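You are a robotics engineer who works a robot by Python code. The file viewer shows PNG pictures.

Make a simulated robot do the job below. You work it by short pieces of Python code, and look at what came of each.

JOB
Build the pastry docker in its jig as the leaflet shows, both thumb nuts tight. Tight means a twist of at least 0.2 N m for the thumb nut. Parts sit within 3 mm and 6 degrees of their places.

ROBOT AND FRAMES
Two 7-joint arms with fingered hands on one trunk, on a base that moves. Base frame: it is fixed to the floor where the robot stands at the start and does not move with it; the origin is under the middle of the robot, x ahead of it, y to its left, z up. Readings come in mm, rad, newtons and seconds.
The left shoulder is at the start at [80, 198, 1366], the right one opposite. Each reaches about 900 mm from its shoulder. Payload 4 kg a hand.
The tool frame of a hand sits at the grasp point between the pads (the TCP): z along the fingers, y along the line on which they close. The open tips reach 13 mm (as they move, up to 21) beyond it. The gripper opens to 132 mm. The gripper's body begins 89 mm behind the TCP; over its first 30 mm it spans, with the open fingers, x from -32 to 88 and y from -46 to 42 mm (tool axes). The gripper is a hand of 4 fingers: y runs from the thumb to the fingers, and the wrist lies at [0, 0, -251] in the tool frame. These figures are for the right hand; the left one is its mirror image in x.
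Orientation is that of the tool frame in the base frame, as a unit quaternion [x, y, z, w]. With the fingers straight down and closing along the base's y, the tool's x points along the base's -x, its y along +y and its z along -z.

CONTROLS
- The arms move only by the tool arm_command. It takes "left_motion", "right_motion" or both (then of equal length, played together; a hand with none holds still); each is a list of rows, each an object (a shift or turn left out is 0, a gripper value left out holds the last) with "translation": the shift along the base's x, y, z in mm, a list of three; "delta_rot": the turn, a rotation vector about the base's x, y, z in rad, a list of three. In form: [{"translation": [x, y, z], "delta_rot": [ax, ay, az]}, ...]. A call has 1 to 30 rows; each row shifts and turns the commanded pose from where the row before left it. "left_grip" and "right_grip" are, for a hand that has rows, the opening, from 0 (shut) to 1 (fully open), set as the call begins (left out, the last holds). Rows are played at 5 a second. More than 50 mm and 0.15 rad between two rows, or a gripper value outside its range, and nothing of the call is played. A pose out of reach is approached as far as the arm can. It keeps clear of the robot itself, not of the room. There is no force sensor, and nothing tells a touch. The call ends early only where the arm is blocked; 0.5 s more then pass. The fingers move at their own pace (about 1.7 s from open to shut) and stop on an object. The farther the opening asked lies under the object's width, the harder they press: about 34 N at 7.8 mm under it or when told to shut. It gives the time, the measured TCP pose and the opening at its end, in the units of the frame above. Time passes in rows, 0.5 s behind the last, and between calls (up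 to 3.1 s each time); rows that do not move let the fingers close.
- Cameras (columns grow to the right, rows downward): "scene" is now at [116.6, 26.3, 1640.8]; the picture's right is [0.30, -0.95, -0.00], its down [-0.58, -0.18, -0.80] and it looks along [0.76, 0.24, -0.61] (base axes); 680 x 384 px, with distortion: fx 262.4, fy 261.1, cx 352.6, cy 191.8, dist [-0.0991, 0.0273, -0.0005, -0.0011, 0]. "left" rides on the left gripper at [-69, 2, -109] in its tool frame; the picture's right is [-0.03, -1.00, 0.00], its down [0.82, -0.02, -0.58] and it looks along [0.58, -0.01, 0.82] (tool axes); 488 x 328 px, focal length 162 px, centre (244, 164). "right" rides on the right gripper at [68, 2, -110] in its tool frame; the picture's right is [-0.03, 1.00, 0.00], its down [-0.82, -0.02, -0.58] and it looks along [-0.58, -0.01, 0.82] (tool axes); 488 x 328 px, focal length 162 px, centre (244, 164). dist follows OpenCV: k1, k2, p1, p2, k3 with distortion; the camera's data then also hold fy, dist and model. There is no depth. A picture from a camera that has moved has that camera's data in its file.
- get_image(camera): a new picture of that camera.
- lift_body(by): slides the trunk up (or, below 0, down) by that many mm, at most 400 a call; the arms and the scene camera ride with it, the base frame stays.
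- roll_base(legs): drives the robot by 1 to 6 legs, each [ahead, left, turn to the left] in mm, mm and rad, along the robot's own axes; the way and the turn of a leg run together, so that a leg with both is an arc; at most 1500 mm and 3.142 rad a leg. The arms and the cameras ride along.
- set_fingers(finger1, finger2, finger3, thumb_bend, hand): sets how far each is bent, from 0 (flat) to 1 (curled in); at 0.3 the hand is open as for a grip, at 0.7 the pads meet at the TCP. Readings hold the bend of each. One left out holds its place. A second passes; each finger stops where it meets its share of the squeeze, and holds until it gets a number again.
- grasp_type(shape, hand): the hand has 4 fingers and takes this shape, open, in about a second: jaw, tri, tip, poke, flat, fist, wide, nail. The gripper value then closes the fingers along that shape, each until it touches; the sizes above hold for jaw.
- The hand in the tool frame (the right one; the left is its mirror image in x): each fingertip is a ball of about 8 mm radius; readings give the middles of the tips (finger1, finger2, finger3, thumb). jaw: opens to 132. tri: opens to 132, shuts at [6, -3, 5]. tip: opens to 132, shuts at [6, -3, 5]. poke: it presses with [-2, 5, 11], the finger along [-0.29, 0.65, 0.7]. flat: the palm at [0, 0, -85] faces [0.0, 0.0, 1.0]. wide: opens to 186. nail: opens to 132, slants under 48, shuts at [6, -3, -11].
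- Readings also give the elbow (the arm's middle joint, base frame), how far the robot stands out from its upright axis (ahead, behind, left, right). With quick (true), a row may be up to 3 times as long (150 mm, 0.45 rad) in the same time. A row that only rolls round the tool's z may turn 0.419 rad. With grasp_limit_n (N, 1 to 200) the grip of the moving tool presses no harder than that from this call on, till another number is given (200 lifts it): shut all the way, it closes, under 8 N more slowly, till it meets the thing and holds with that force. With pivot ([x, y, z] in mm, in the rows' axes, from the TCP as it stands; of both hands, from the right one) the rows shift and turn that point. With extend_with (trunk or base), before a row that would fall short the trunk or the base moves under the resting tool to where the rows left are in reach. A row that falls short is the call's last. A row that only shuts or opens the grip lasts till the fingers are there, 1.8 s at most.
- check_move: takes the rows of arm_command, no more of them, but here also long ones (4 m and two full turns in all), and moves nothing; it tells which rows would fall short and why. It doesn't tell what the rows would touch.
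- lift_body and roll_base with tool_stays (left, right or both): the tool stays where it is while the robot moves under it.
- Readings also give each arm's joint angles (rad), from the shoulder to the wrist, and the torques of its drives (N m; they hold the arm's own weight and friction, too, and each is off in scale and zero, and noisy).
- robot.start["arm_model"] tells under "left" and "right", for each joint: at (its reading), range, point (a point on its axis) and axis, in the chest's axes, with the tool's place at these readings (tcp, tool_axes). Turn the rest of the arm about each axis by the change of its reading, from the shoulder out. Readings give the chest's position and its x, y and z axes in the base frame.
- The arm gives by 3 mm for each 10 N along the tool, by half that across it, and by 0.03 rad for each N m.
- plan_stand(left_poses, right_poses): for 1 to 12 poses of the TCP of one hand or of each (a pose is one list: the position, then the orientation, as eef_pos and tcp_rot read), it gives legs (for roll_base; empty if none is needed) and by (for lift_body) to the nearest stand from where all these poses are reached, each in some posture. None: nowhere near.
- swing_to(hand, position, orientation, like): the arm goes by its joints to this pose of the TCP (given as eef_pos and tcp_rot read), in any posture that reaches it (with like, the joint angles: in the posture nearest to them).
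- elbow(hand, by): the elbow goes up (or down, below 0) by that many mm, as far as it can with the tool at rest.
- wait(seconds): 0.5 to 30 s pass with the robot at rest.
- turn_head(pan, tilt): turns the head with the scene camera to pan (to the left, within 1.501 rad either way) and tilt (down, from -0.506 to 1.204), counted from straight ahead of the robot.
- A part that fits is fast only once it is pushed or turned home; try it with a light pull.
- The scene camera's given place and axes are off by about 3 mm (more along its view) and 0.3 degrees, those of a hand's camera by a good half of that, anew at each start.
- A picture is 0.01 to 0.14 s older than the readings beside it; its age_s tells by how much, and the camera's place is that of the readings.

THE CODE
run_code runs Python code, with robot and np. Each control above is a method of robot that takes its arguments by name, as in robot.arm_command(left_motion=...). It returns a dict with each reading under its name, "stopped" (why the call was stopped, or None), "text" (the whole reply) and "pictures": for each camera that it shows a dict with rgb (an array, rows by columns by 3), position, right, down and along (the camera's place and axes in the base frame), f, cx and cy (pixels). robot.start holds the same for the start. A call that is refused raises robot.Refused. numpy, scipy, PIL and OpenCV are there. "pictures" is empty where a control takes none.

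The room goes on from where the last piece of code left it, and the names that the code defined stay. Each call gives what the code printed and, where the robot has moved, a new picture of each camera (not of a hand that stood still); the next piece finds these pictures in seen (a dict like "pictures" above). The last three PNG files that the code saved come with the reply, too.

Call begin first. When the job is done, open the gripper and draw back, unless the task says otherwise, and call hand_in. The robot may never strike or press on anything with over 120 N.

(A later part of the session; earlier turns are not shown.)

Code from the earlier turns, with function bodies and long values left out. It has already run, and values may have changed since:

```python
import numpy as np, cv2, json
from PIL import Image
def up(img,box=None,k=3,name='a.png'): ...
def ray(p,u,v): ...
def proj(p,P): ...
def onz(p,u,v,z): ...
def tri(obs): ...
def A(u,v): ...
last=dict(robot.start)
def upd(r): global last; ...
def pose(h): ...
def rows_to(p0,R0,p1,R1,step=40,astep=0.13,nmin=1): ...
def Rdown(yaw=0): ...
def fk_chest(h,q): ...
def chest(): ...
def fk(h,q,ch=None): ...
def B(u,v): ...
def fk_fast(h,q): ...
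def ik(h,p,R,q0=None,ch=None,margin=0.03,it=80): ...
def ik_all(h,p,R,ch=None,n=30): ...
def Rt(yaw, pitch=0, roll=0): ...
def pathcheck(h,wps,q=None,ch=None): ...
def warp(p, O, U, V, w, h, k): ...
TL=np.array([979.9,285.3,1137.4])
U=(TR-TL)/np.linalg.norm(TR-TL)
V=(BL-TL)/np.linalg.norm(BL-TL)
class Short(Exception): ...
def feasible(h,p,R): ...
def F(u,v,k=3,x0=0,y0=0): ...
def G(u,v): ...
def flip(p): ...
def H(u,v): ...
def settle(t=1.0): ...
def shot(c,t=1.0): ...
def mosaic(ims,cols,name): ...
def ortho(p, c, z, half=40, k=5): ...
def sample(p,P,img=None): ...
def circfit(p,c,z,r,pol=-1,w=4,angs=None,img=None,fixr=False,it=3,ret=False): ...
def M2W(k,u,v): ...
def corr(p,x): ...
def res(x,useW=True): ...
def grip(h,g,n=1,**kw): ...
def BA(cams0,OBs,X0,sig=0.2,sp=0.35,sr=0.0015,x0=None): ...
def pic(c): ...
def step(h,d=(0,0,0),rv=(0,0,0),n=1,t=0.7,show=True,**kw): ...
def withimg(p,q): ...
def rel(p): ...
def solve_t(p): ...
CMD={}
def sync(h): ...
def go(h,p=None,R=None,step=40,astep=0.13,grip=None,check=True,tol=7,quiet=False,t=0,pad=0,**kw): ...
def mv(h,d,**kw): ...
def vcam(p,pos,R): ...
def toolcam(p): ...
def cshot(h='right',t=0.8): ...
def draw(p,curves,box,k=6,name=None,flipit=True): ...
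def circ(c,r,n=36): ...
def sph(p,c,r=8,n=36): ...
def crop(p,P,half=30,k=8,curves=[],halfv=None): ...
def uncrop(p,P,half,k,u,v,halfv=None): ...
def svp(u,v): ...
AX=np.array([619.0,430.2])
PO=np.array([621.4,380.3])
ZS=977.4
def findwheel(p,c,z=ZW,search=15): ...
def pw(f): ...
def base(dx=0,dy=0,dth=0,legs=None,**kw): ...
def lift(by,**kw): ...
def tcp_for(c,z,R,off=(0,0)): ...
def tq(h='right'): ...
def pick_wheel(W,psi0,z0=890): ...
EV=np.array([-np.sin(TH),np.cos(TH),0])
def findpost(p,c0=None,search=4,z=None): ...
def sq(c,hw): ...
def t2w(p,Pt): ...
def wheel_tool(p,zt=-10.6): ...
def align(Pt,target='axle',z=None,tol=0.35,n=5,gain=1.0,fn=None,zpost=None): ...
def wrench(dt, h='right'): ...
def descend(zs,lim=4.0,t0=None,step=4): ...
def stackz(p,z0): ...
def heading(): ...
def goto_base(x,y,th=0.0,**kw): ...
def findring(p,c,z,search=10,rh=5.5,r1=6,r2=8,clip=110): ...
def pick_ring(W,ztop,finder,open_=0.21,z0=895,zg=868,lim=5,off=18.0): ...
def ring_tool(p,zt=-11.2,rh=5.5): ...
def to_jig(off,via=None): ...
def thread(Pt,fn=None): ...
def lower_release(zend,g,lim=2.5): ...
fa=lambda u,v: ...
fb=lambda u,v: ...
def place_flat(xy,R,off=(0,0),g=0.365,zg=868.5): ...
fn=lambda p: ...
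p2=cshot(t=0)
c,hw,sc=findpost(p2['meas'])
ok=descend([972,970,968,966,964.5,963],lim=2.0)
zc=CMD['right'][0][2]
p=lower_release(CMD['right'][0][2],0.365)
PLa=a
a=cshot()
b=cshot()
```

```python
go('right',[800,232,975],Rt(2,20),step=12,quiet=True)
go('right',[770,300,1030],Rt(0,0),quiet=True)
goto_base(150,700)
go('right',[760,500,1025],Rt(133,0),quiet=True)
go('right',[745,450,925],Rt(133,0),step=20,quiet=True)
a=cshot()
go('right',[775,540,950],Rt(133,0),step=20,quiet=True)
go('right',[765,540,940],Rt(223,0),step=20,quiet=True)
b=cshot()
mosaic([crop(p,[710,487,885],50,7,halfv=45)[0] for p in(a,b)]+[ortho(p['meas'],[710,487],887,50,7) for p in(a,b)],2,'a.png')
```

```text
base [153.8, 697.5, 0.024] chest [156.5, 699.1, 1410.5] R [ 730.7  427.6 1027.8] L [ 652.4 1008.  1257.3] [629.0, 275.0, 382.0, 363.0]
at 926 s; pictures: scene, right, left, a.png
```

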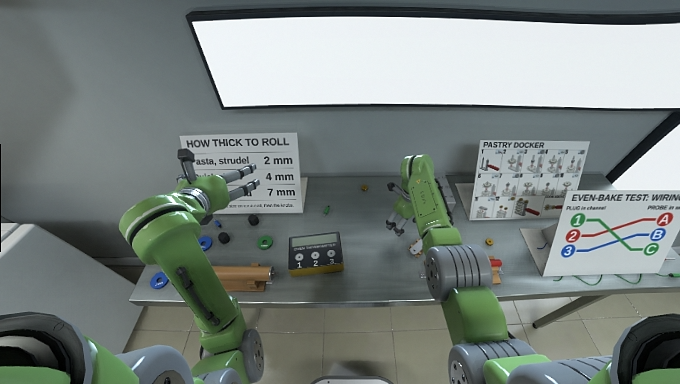

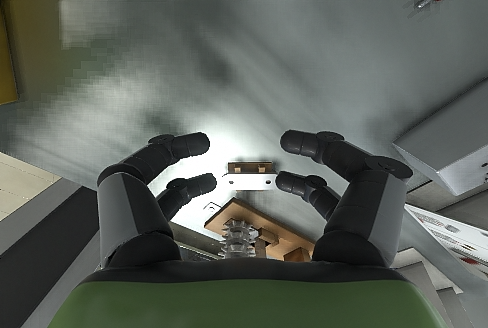

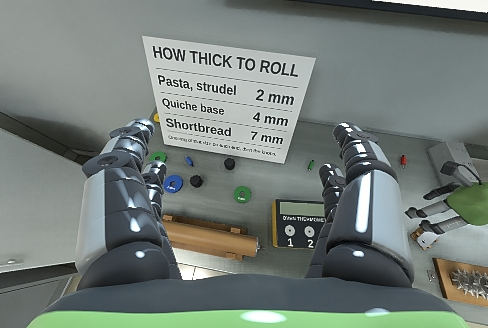

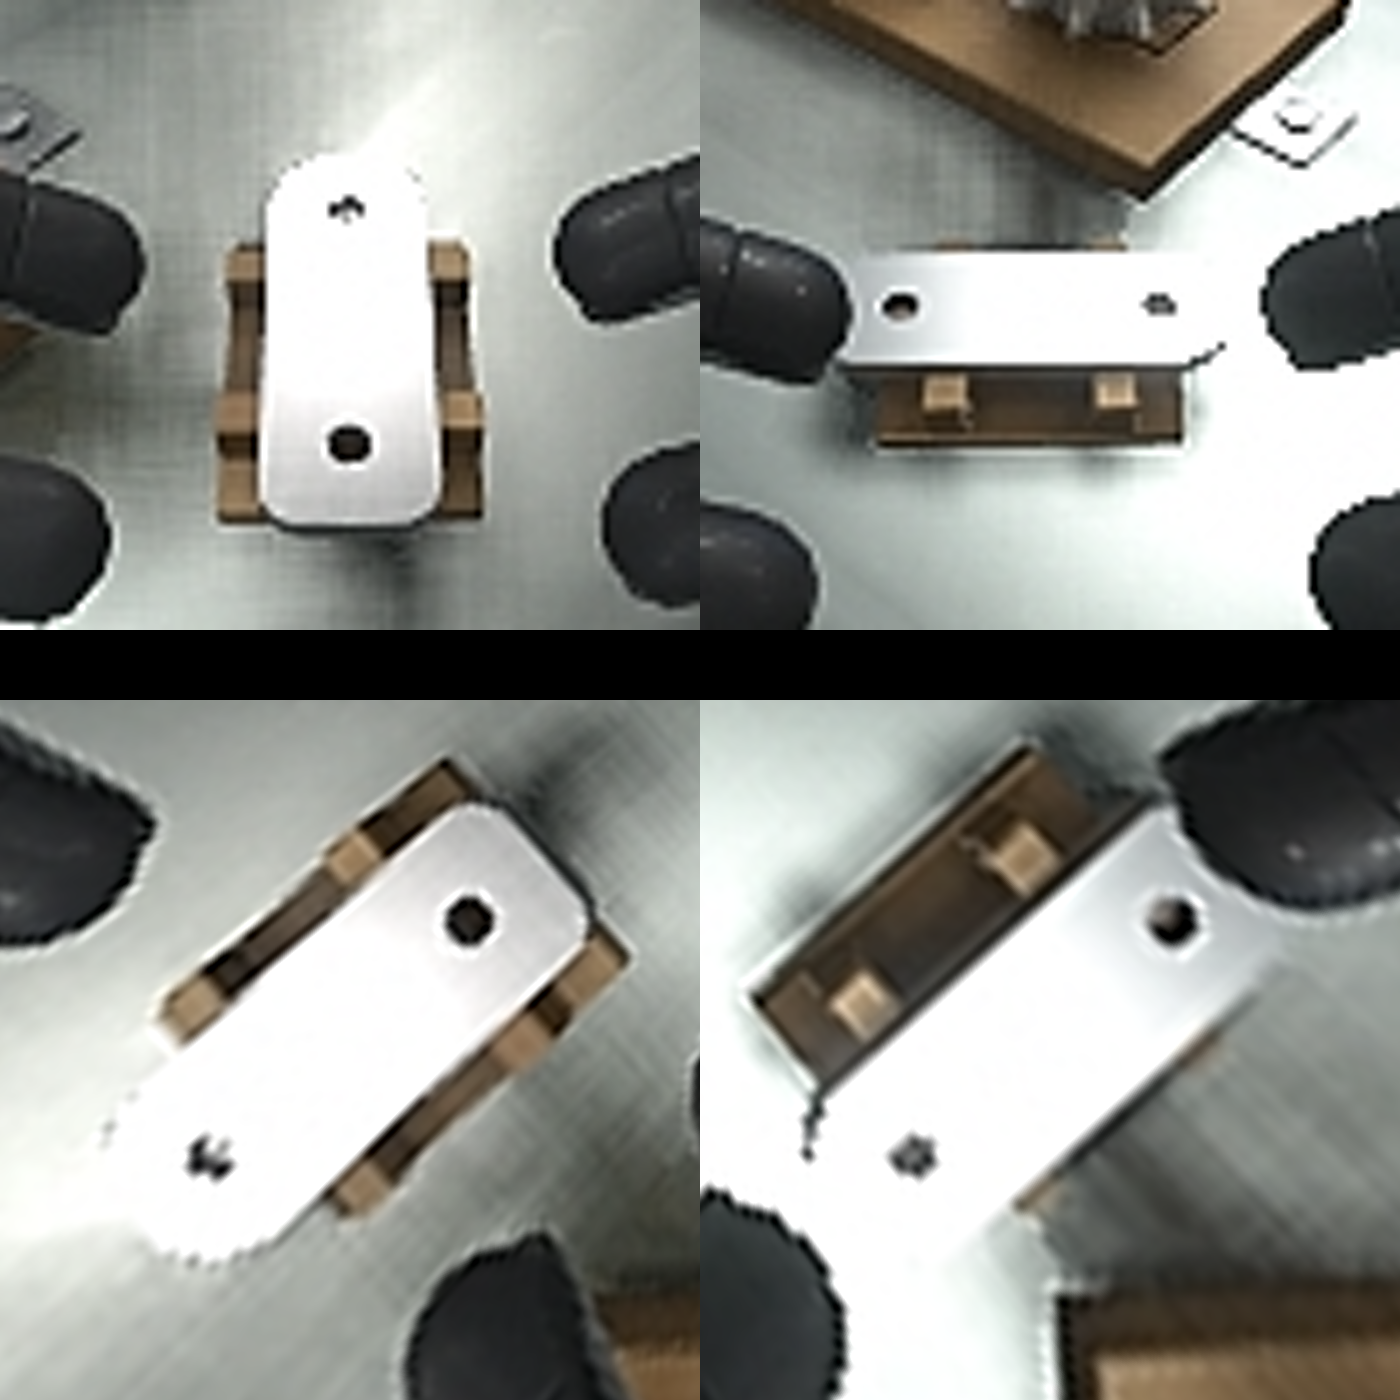

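```python
PLb,PLc=a,b
go('right',[760,520,1020],Rt(223,0),step=25,quiet=True)
go('right',[745,505,1020],Rt(90,0),quiet=True,astep=0.14)
go('right',[730,490,1020],Rt(-47,0),quiet=True,astep=0.14,grip=0.3)
go('right',[730,480,925],step=15,quiet=True)
d=cshot()
def findhole(p,c,z,search=4): return findring(p,c,z,search=search,rh=3.4,r1=4.2,r2=6.5,clip=255)
for nm,c in(('sq',[726.5,469]),('round',[693.6,505])):
    ob=[]
    for p in(PLa,PLb,PLc,d):
        f=findhole(p['meas'],c,887);print(nm,end=' ');pw(f);ob.append((p['meas'],*proj(p['meas'],np.r_[f['c'],887])[0]))
    print(tri(ob))
Image.fromarray(ortho(d,[710,487],887,50,8)).save('a.png')
```

```text
sq {'c': [728.98, 469.77], 'c0': [728.75, 469.75], 'rh': 3.33, 'e': 0.07, 'sc': 88.21}
sq {'c': [728.44, 470.04], 'c0': [728.5, 470.0], 'rh': 3.42, 'e': 0.09, 'sc': 209.71}
sq {'c': [728.45, 469.57], 'c0': [728.0, 469.5], 'rh': 3.46, 'e': 0.1, 'sc': 178.7}
sq {'c': [728.14, 469.01], 'c0': [728.25, 468.75], 'rh': 3.28, 'e': 0.08, 'sc': 48.15}
(array([728.5, 469.6, 887.4]), [0.3, 0.2, 0.3, 0.6])
round {'c': [695.36, 506.48], 'c0': [695.1, 506.0], 'rh': 3.07, 'e': 0.1, 'sc': 71.5}
round {'c': [694.8, 506.82], 'c0': [694.35, 507.25], 'rh': 3.25, 'e': 0.1, 'sc': 142.22}
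round {'c': [694.79, 506.52], 'c0': [694.85, 506.5], 'rh': 3.03, 'e': 0.1, 'sc': 155.39}
round {'c': [694.51, 506.05], 'c0': [694.1, 506.25], 'rh': 3.18, 'e': 0.09, 'sc': 70.43}
(array([694.9, 506.4, 887.3]), [0.4, 0.2, 0.2, 0.5])
at 938 s; pictures: scene, right, a.png
```

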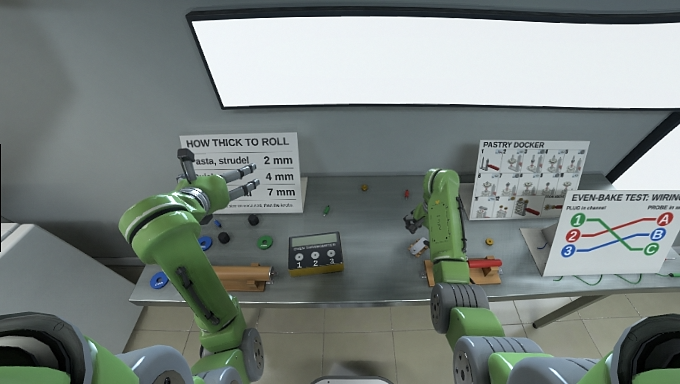

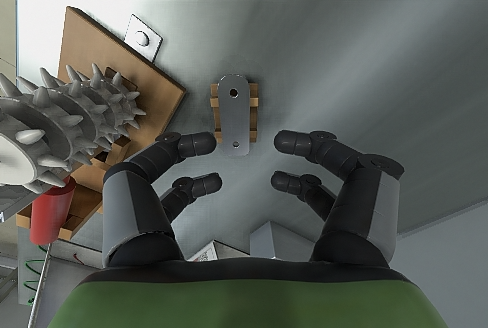

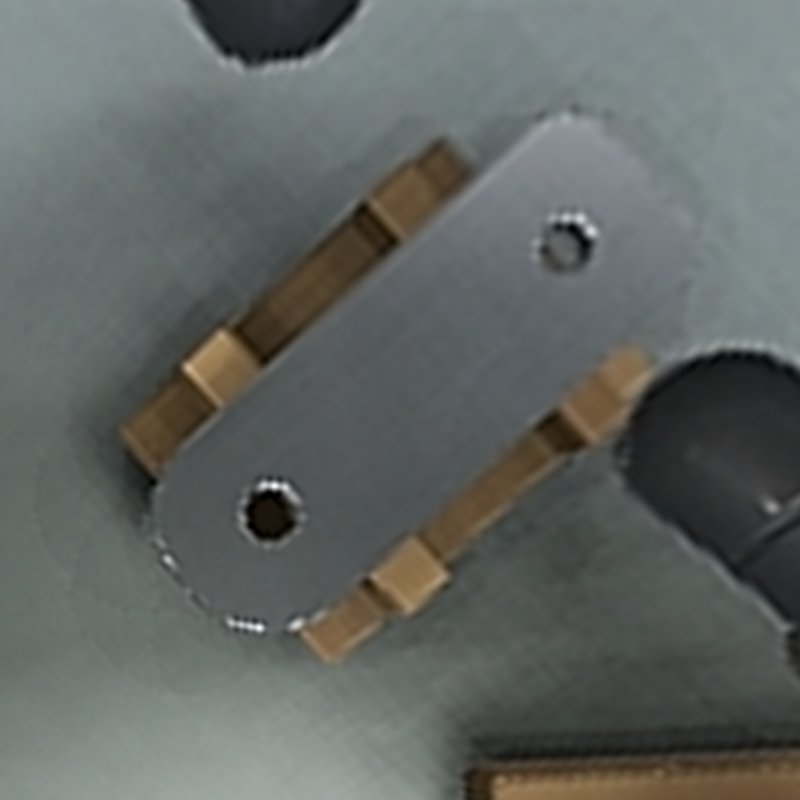

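```python
RP=Rt(-47.6,0)
def plate_fit(p,c1,c2,z):
    f1=findhole(p,c1,z,3);f2=findhole(p,c2,z,3);v=f2['c']-f1['c']
    return f1['c'],f2['c'],np.linalg.norm(v),np.degrees(np.arctan2(-v[1],-v[0]))
go('right',tcp_for([711.7,488],897,RP,(16,0)),RP,step=10,quiet=True)
p=cshot();o_=plate_fit(p,[728.5,469.6],[694.9,506.4],887.4);print(o_);C=(o_[0]+o_[1])/2
t0=tq()
go('right',tcp_for(C,884,RP,(16,0)),RP,step=6,quiet=True)
p=cshot();o_=plate_fit(p,[728.5,469.6],[694.9,506.4],887.4);print(o_,wrench(tq()-t0));C=(C+o_[0]+o_[1])/3
go('right',tcp_for(C,879,RP,(16,0)),RP,step=4,t=0.5);print(wrench(tq()-t0))
go('right',tcp_for(C,875.5,RP,(16,0)),RP,step=4,t=0.5);print(wrench(tq()-t0))
p=cshot(t=0);print(plate_fit(p,[728.5,469.6],[694.9,506.4],887.4),C)
_=draw(p,[],(175,85,315,215),7,'a.png')
```

```text
(array([729.6, 466.2]), array([696.4, 503.2]), np.float64(49.6261786887055), np.float64(-48.0750488574527))
(array([728.3, 466.4]), array([695.3, 503.1]), np.float64(49.41842319974463), np.float64(-47.990535367558905)) [ 0.2 -0.  -0.1]
right cmd [723.  472.9 879. ] err [0.  3.2 0.3] rot [-0.002, 0.005, 0.001] w 39.8 tipz [-11.4, -9.7, -11.3, -11.3]
[ 0.1  0.  -0.2]
right cmd [723.  472.9 875.5] err [0.2 1.5 0.4] rot [-0.002, 0.005, 0.001] w 39.8 tipz [-11.4, -9.7, -11.3, -11.3]
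[-0.1 -0.   0. ]
(array([728.9, 466. ]), array([695.8, 502.9]), np.float64(49.58319016874211), np.float64(-48.00436084329307)) [712.2 484.7]
at 944 s; pictures: scene, right, a.png
```

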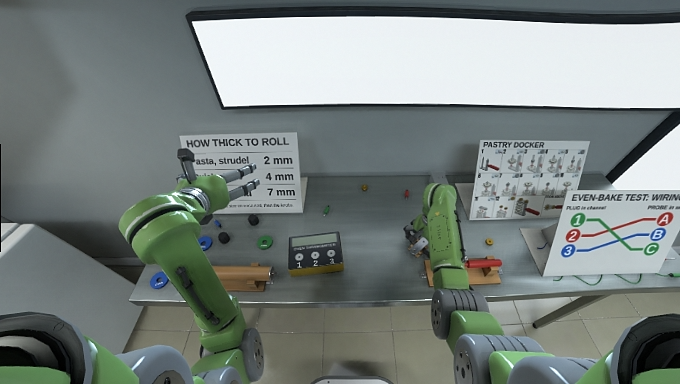

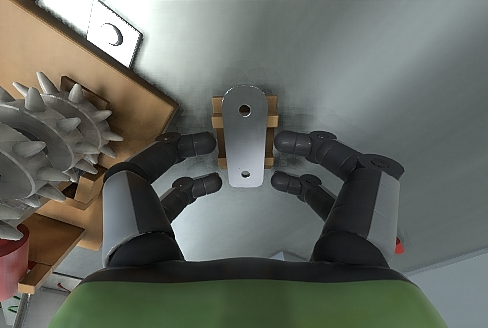

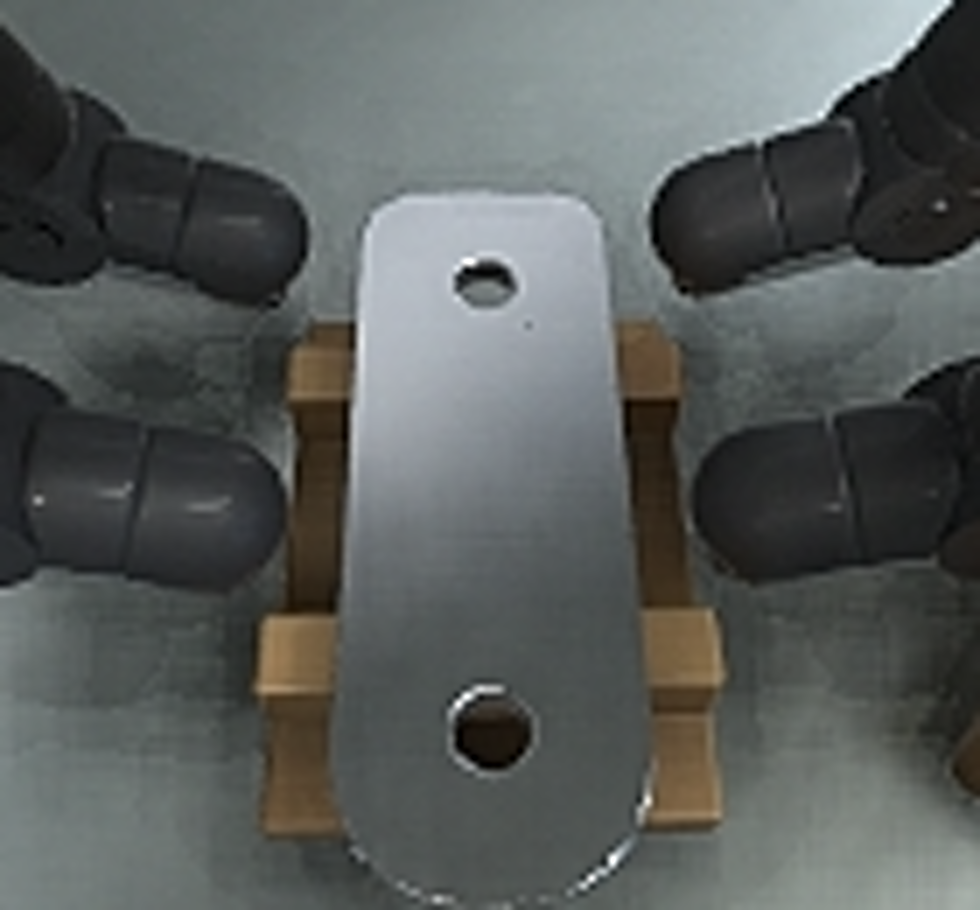

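```python
go('right',tcp_for(C,875.3,RP,(14.5,0)),RP,t=0.5);t0=tq()
p1=cshot(t=0)
grip('right',0.0,grasp_limit_n=8);settle(1);print(last['right_fingertips'],wrench(tq()-t0))
p2=cshot(t=0)
mv('right',[0,0,8],step=4,t=0.7);print(wrench(tq()-t0))
mv('right',[0,0,16],step=8,t=0.7);print(last['right_fingertips'],wrench(tq()-t0))
p3=cshot(t=0)
for p in(p1,p2,p3):print(plate_fit(toolcam(p),[-10.5,0],[39.5,0],-11.6))
mosaic([draw(p,[],(195,75,295,205),5) for p in(p1,p2,p3)],3,'a.png')
```

```text
right cmd [722.  474.  875.3] err [-1.6  1.4 -0.4] rot [-0.002, 0.005, 0.001] w 39.8 tipz [-11.4, -9.7, -11.3, -11.3]
w 24.3 [[17.9, 18.0, -11.3], [-17.8, 18.9, -11.3], [-17.7, -21.0, -10.6], [19.1, -20.9, -11.4]] [0.7, 0.69, 0.69, 0.52]
[[17.8, 18.3, -12.1], [-17.9, 18.2, -10.6], [-17.7, -21.0, -10.6], [19.1, -20.9, -11.4]] [-0.1 -0.1 -0.3]
right cmd [722.  474.  883.3] err [ 0.1  3.7 -1. ] rot [-0.002, 0.005, 0.001] w 23.4 tipz [-12.1, -10.6, -10.6, -11.4]
[-0.1 -0.  -0.4]
right cmd [722.  474.  899.3] err [-0.3  2.4  0.6] rot [-0.001, 0.003, 0.004] w 23.4 tipz [-12.1, -10.6, -10.6, -11.4]
[[17.8, 18.3, -12.1], [-17.9, 18.2, -10.6], [-17.7, -21.0, -10.6], [19.1, -20.9, -11.4]] [-0.3 -0.1 -0.3]
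(array([-10.6,  -0.3]), array([39.1,  0.1]), np.float64(49.655814123009044), np.float64(-179.45997637794994))
(array([-11.1,  -1. ]), array([38.8, -1.9]), np.float64(49.92251772641038), np.float64(179.00768635902318))
(array([-11.1,  -1. ]), array([38.6, -1.9]), np.float64(49.686791184908564), np.float64(178.966117051208))
at 950 s; pictures: scene, right, a.png
```

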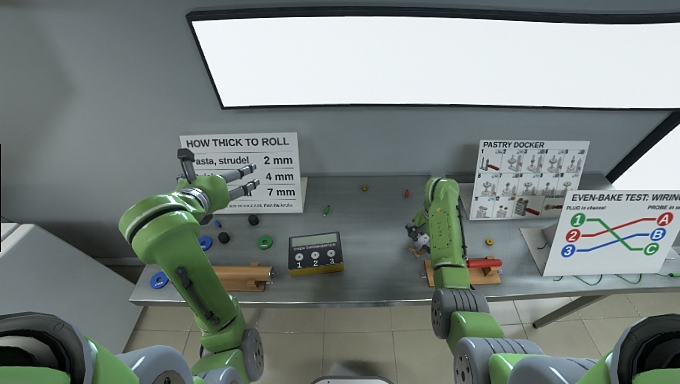

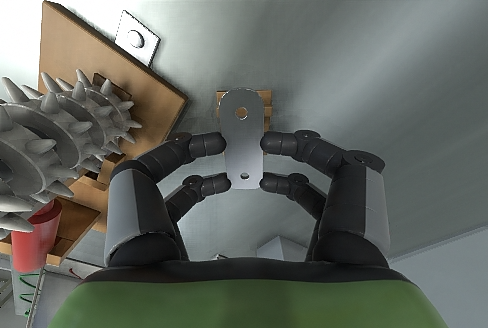

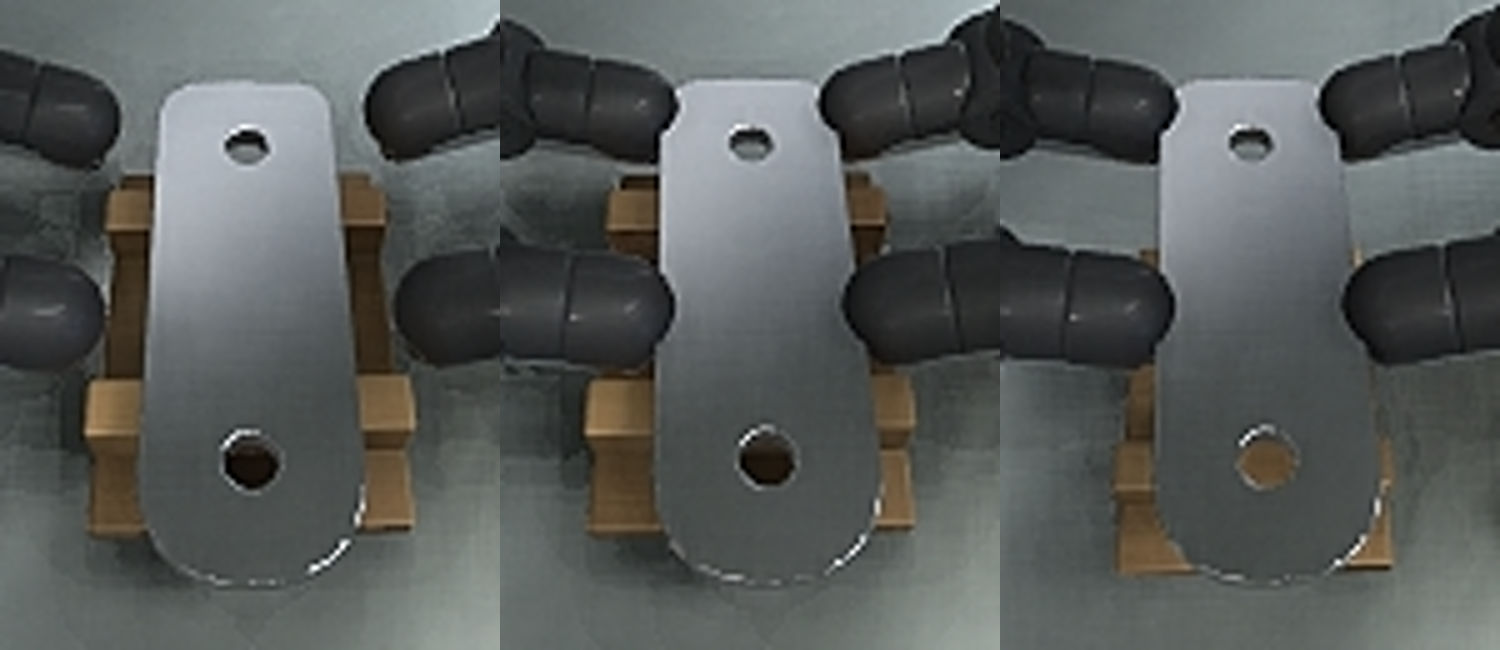

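```python
PH=plate_fit(toolcam(p3),[-11,-1],[38.7,-1.9],-11.6)
go('right',np.r_[CMD['right'][0][:2]+[6,6],1025],step=20,quiet=True)
RJP=Rt(91.7,0)
go('right',[720,480,1025],RJP,quiet=True)
goto_base(115,690)
V_=[]
for xy in([655,452],[585,452]):
    go('right',xy+[1018],RJP,step=25,quiet=True);V_.append(cshot())
ims=[]
for p in V_:
    m=p['meas'];c,hw,sc=findpost(m);ch,rh,e=circfit(m,c+EV*50,976.4,5.5,pol=1,w=2,angs=np.arange(-180,0,6),fixr=True)
    co,ro,e2=circfit(m,c+EV*50,976.4,18.7,pol=-1,w=2,angs=np.arange(-190,10,6))
    print(c,hw,sc,'hole',ch-c,'hub',co-c,ro,'model',EV*50)
    ims.append(crop(m,c+EV*25,50,7,[sq(c,hw),circ(c+EV*50,5,24),circ(c+EV*50+[0,0,14],2.3,12),circ(c+[0,0,14],2.3,12)],halfv=60)[0])
mosaic(ims,2,'a.png')
print(plate_fit(toolcam(V_[1]),[-11,-1],[38.7,-1.9],-11.6))
```

```text
base [110.5, 694.1, 0.02] chest [118.2, 693.8, 1412.8] R [ 683.3  475.8 1024.8] L [ 614.1 1001.7 1257.2] [635.0, 275.0, 383.0, 324.0]
[621.8 380.5 977.4] 6.2 3.33 hole [-2.  49.2 -1. ] hub [-1.9 49.8 -1. ] 18.818025259271344 model [-2.4 49.9  0. ]
[621.2 380.7 977.4] 6.6 3.67 hole [-2.3 49.  -1. ] hub [-2.2 49.2 -1. ] 18.586866617856096 model [-2.4 49.9  0. ]
(array([-14.2,   0.3]), array([38. , -1.1]), np.float64(52.27537157324623), np.float64(178.5361694660055))
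at 963 s; pictures: scene, right, left, a.png
```

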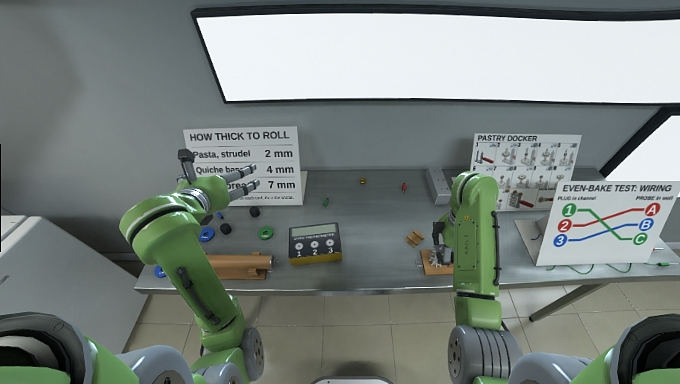

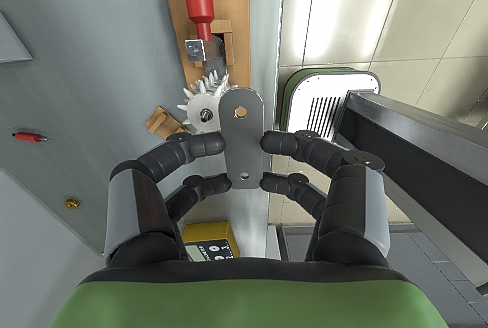

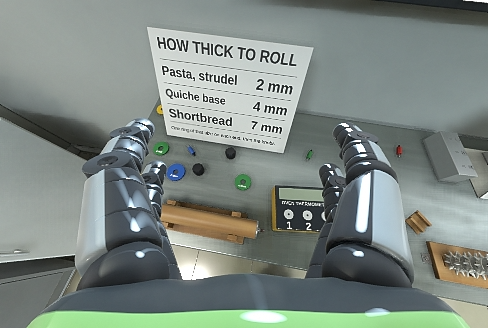

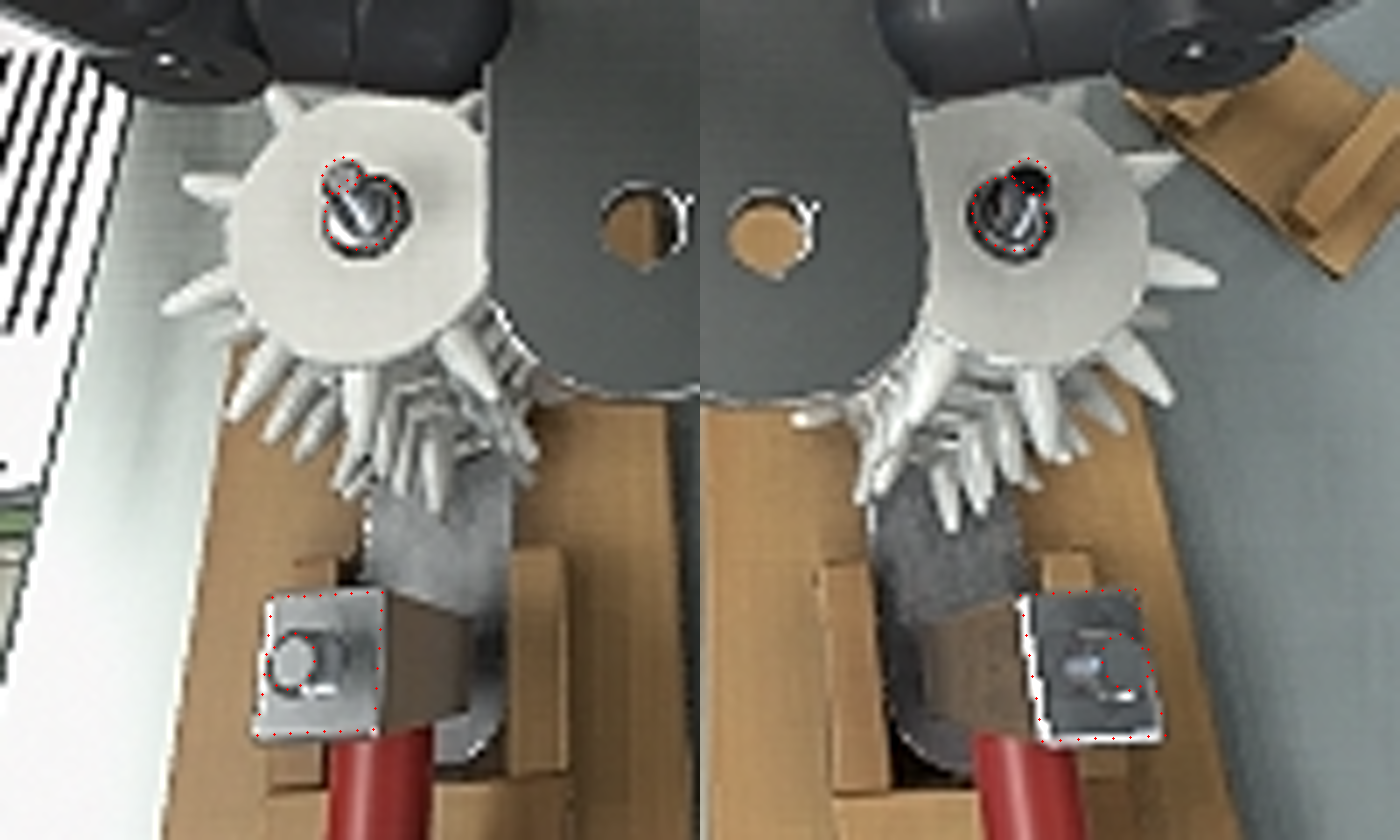

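```python
HS=np.array([-11.1,-1.0,-11.6]);HR=np.array([38.7,-1.9,-11.6]);HM=(HS+HR)/2
mid=(AX+PO)/2
go('right',tcp_for(mid+24*EV[:2],1015,RJP,HM[:2]),RJP,step=20,quiet=True)
go('right',tcp_for(mid+24*EV[:2],990,RJP,HM[:2]),RJP,step=8,quiet=True)
ds=[]
for k in range(3):
    p=cshot();c,hw,sc=findpost(p['meas']);d=(c+49*EV-t2w(p,HM))[:2]
    v=t2w(p,HS)-t2w(p,HR)
    print(c,hw,sc,'d',d,'angle',np.degrees(np.arctan2(-v[0],v[1])).round(2),'z',t2w(p,HS)[2].round(1),t2w(p,HR)[2].round(1))
    ds.append(CMD['right'][0][:2]+d)
    mv('right',[0,0,1.5*(-1)**k],quiet=True) if k<2 else None
tg=np.mean(ds,0)-24*EV[:2];print(tg)
go('right',np.r_[tg,990],step=8,quiet=True)
go('right',np.r_[tg,987],step=8,quiet=True)
p=cshot();m=p['meas'];print(t2w(p,HS),t2w(p,HR))
PO3=np.array([621.3,380.4,ZS])
draw(m,[circ(PO3+[0,0,14],2.3,12),circ(PO3+EV*50+[0,0,14],2.3,12),(circ(t2w(p,HS),3.35,16),(0,255,0)),(circ(t2w(p,HR),3.35,16),(0,255,0))],(205,70,285,200),8,'a.png');0
```

```text
[621.4 380.5 977.4] 6.5 3.56 d [ 2.2 -0.2] angle 2.63 z 1002.7 1002.7
[621.2 379.7 977.4] 6.4 3.39 d [2.  0.8] angle 2.63 z 1003.0 1003.0
[622.  380.  977.4] 6.5 3.23 d [2.9 0.9] angle 2.6 z 1001.8 1001.8
[620.7 419.5]
[619.5 430.2 998.9] [621.7 380.4 998.9]
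at 971 s; pictures: scene, right, a.png
```

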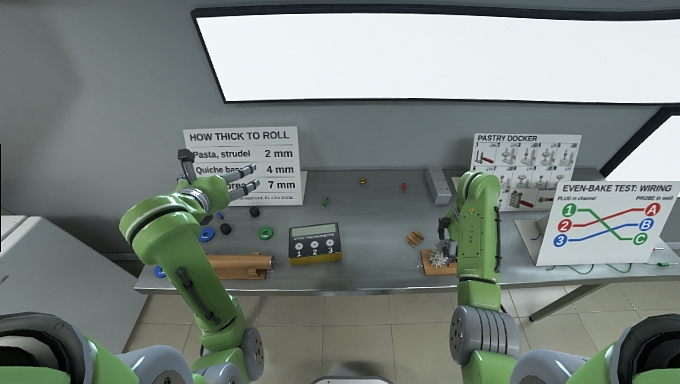

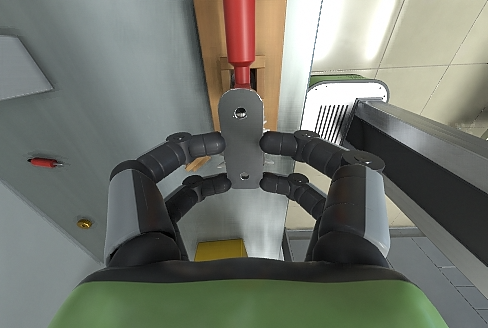

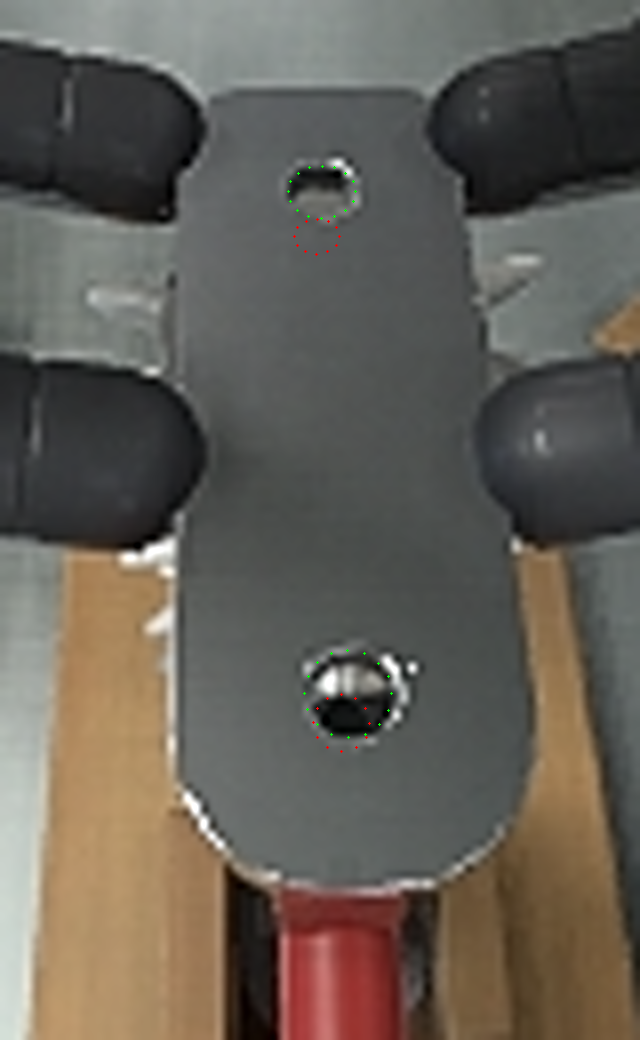

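```python
ok=descend([985,983.5,982,980.5,979,977,975,973.5,972],lim=2.5)
p=cshot(t=0);m=p['meas'];print(t2w(p,HS),t2w(p,HR))
draw(m,[],(205,70,285,200),8,'a.png');0
```

```text
z 985 meas [619.1 419.6 985.1] F [-0.   0.   0.3] dtq [0.01, -0.16, -0.22, -0.02, 0.0, 0.0, 0.02] tipz [-10.8, -10.9, -10.9, -11.0]
z 983.5 meas [619.7 419.6 983.5] F [-0.  -0.   0.2] dtq [-0.11, -0.15, -0.11, 0.0, -0.01, 0.0, 0.01] tipz [-10.8, -10.9, -10.9, -11.0]
z 982 meas [619.7 418.8 981.1] F [ 0.  -0.   0.2] dtq [-0.06, -0.26, -0.1, -0.05, -0.01, 0.0, 0.01] tipz [-10.8, -10.9, -10.9, -11.0]
z 980.5 meas [618.9 418.6 980.6] F [0.  0.  0.3] dtq [-0.01, -0.13, -0.08, -0.14, -0.01, 0.0, 0.0] tipz [-12.5, -10.9, -10.9, -12.4]
z 979 meas [618.3 418.9 977.8] F [0.  0.  0.1] dtq [-0.1, -0.17, -0.04, 0.01, -0.02, 0.0, 0.0] tipz [-12.5, -10.9, -10.9, -12.4]
z 977 meas [619.3 418.4 976.7] F [-0.  -0.   0.2] dtq [-0.08, -0.16, -0.16, 0.0, -0.01, 0.0, 0.0] tipz [-12.5, -10.9, -10.9, -12.4]
z 975 meas [618.2 419.9 973.8] F [-0.  -0.   0.5] dtq [-0.08, -0.25, -0.25, -0.13, -0.01, 0.0, 0.0] tipz [-12.5, -10.9, -10.9, -11.6]
z 973.5 meas [619.9 420.  973.2] F [0.1 0.  0.3] dtq [-0.01, -0.2, -0.18, -0.07, -0.02, 0.0, 0.02] tipz [-12.5, -10.9, -10.9, -11.6]
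z 972 meas [619.1 419.4 972.8] F [ 0.1 -0.   0.3] dtq [-0.06, -0.22, -0.22, -0.03, -0.01, 0.01, -0.01] tipz [-12.5, -10.9, -10.9, -11.6]
[621.  431.1 984.5] [623.2 381.3 984.5]
at 980 s; pictures: scene, right, a.png
```

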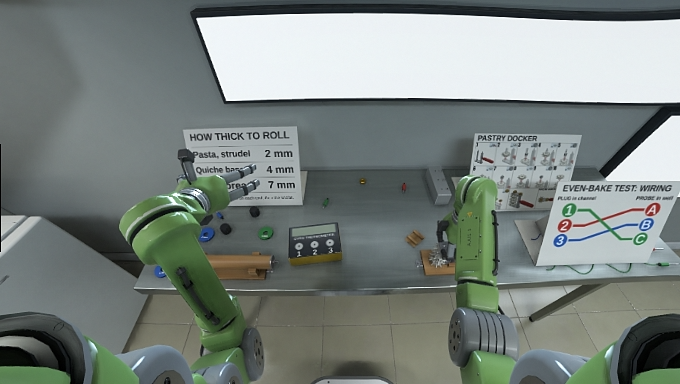

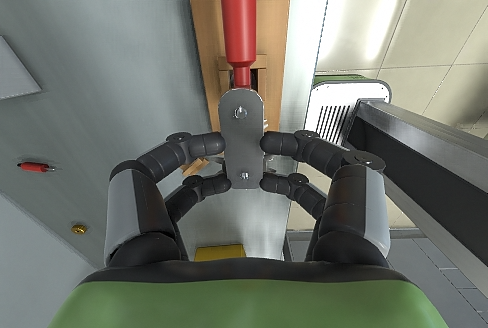

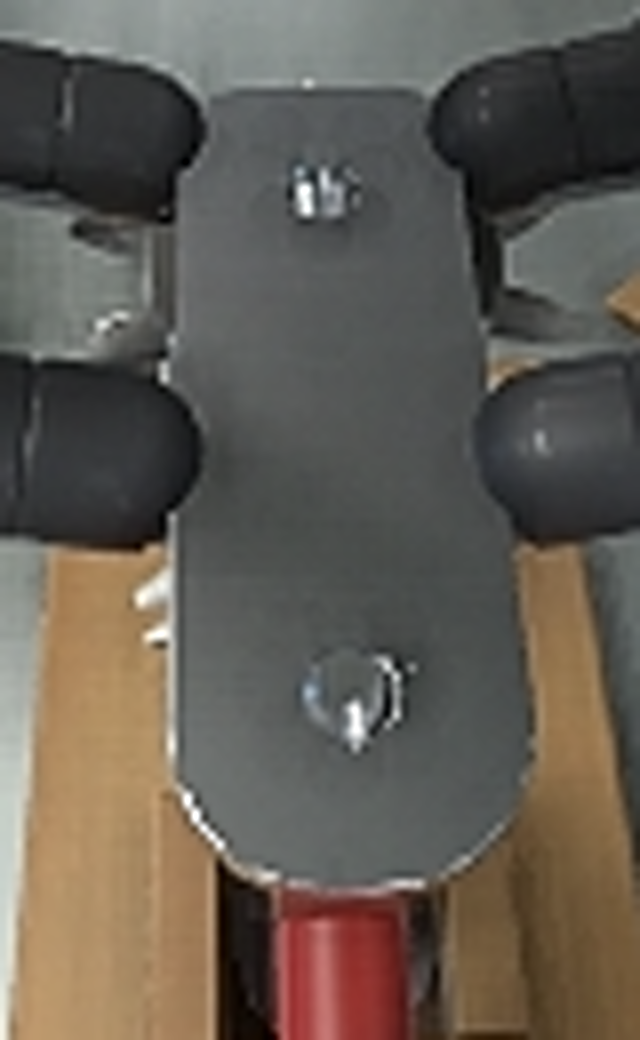

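```python
ok=descend([970.5,969,967.5],lim=2.0)
if not ok: mv('right',[0,0,1],quiet=True)
grip('right',0.33);settle(0.7)
go('right',np.r_[CMD['right'][0][:2],1025],step=10,quiet=True)
a=cshot()
def side_view():
    go('right',[600,420,1045],Rt(45,0),quiet=True)
    go('right',[600,410,1070],Rt(0,20),quiet=True,grip=1.0)
    go('right',[600,405,1060],Rt(0,45),quiet=True)
    return cshot()
goto_base(60,605)
b=side_view();print(b['position'])
Image.fromarray(warp(b['meas'],[620,465,1005],[0.047,-1,0],[0,0,-1],120,125,8)).save('a.png')
draw(a,[],(195,60,295,190),7,'b.png');0
```

```text
z 970.5 meas [618.9 418.5 972.3] F [0.5 0.3 2.5] dtq [0.11, -1.6, -1.05, -0.93, -0.11, -0.02, -0.01] tipz [-12.5, -10.6, -10.9, -11.6]
contact
w 43.4 [[18.5, 29.7, -11.5], [-17.9, 30.7, -10.1], [-18.1, -30.5, -11.4], [18.9, -29.8, -10.8]] [0.61, 0.6, 0.6, 0.44]
base [63.2, 604.6, 0.02] chest [66.4, 605.4, 1412.5] R [ 568.7  331.5 1024.1] L [ 563.5  913.6 1257.6] [575.0, 275.0, 383.0, 380.0]
[ 471.6  405.5 1088.6]
at 995 s; pictures: scene, right, left, a.png, b.png
```

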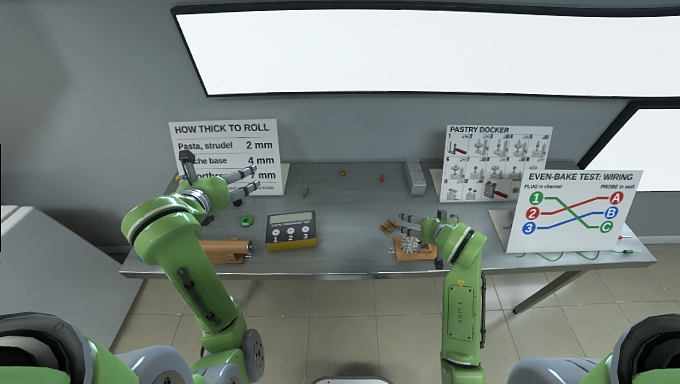

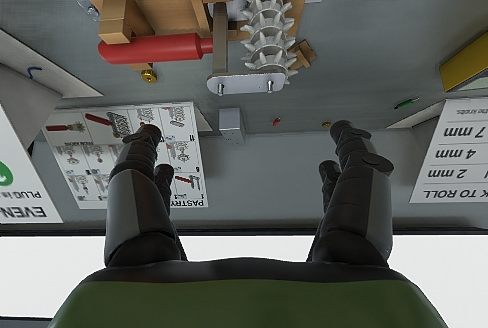

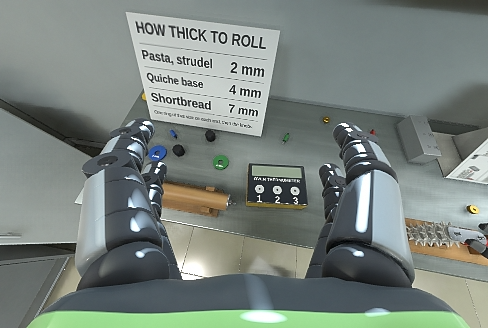

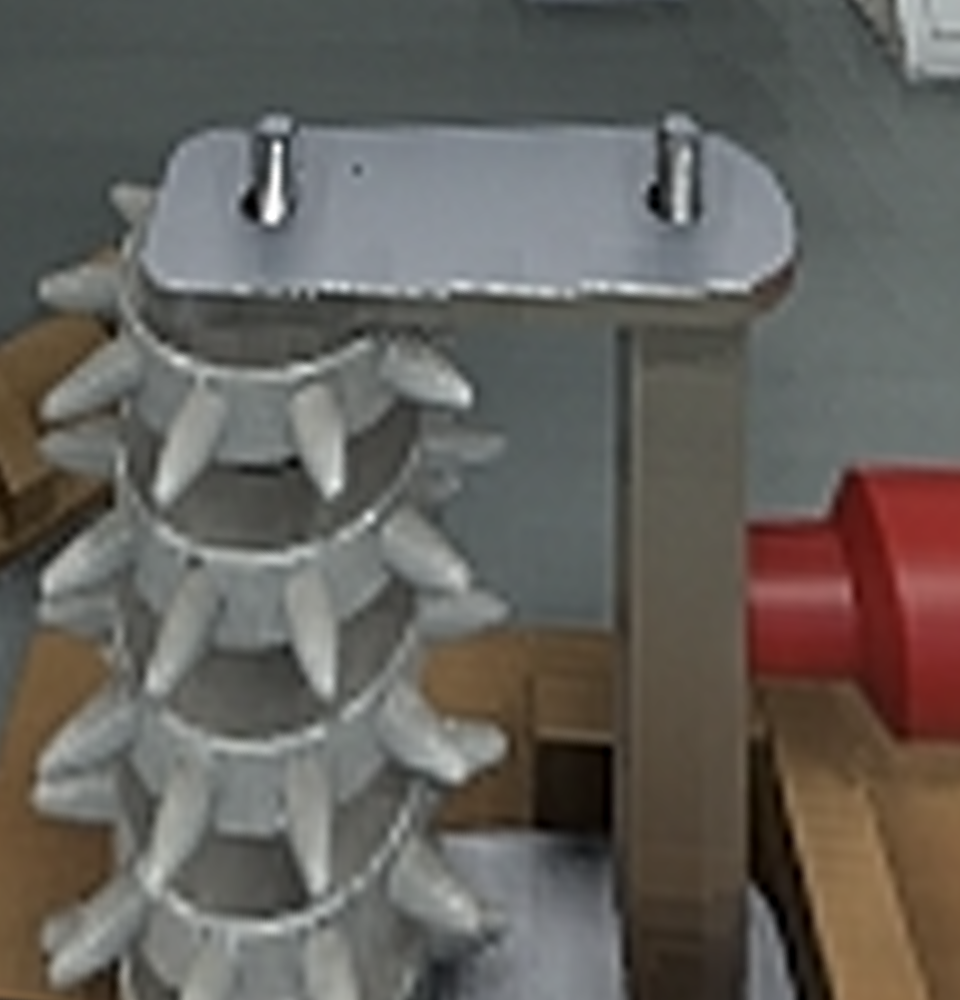

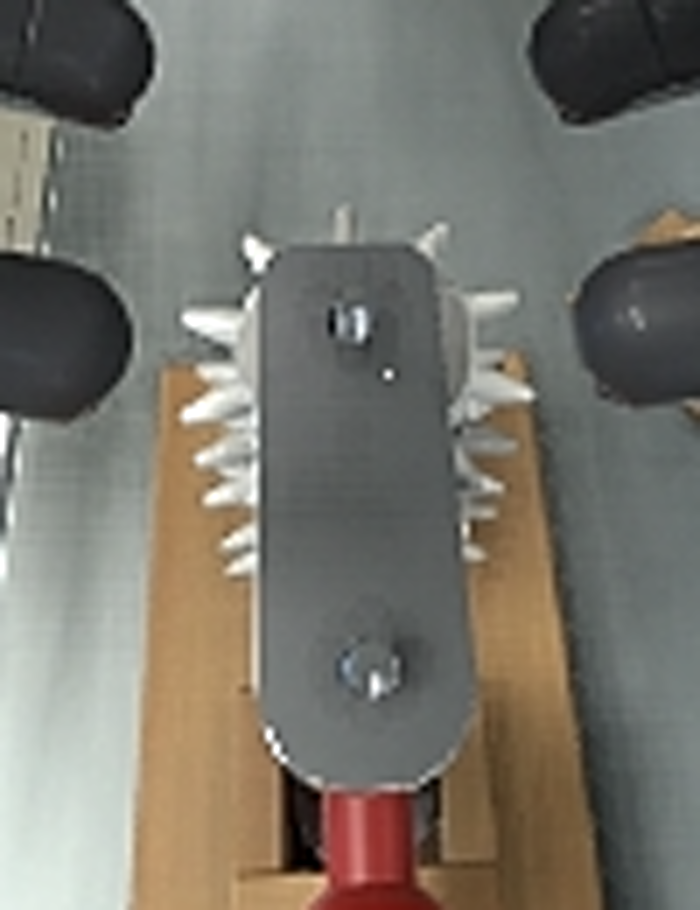

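```python
PLREF=a
go('right',[600,405,1060],Rt(0,10),quiet=True,grip=0.365)
go('right',[600,380,1040],Rt(0,0),quiet=True)
goto_base(150,500)
go('right',[735,230,1020],quiet=True)
go('right',[715,230,965],step=20,quiet=True)
a=cshot()
go('right',[752,230,905],step=15,quiet=True)
b=cshot()
mosaic([crop(p,[734,230,877],25,12)[0] for p in(a,b)]+[ortho(p['meas'],[734,230],880,25,12) for p in(a,b)],2,'a.png')
```

```text
base [143.7, 500.4, 0.027] chest [151.8, 500.4, 1414.3] R [ 684.6  273.9 1041.3] L [ 647.7  808.4 1257.9] [586.0, 275.0, 383.0, 317.0]
at 1007 s; pictures: scene, right, left, a.png
```

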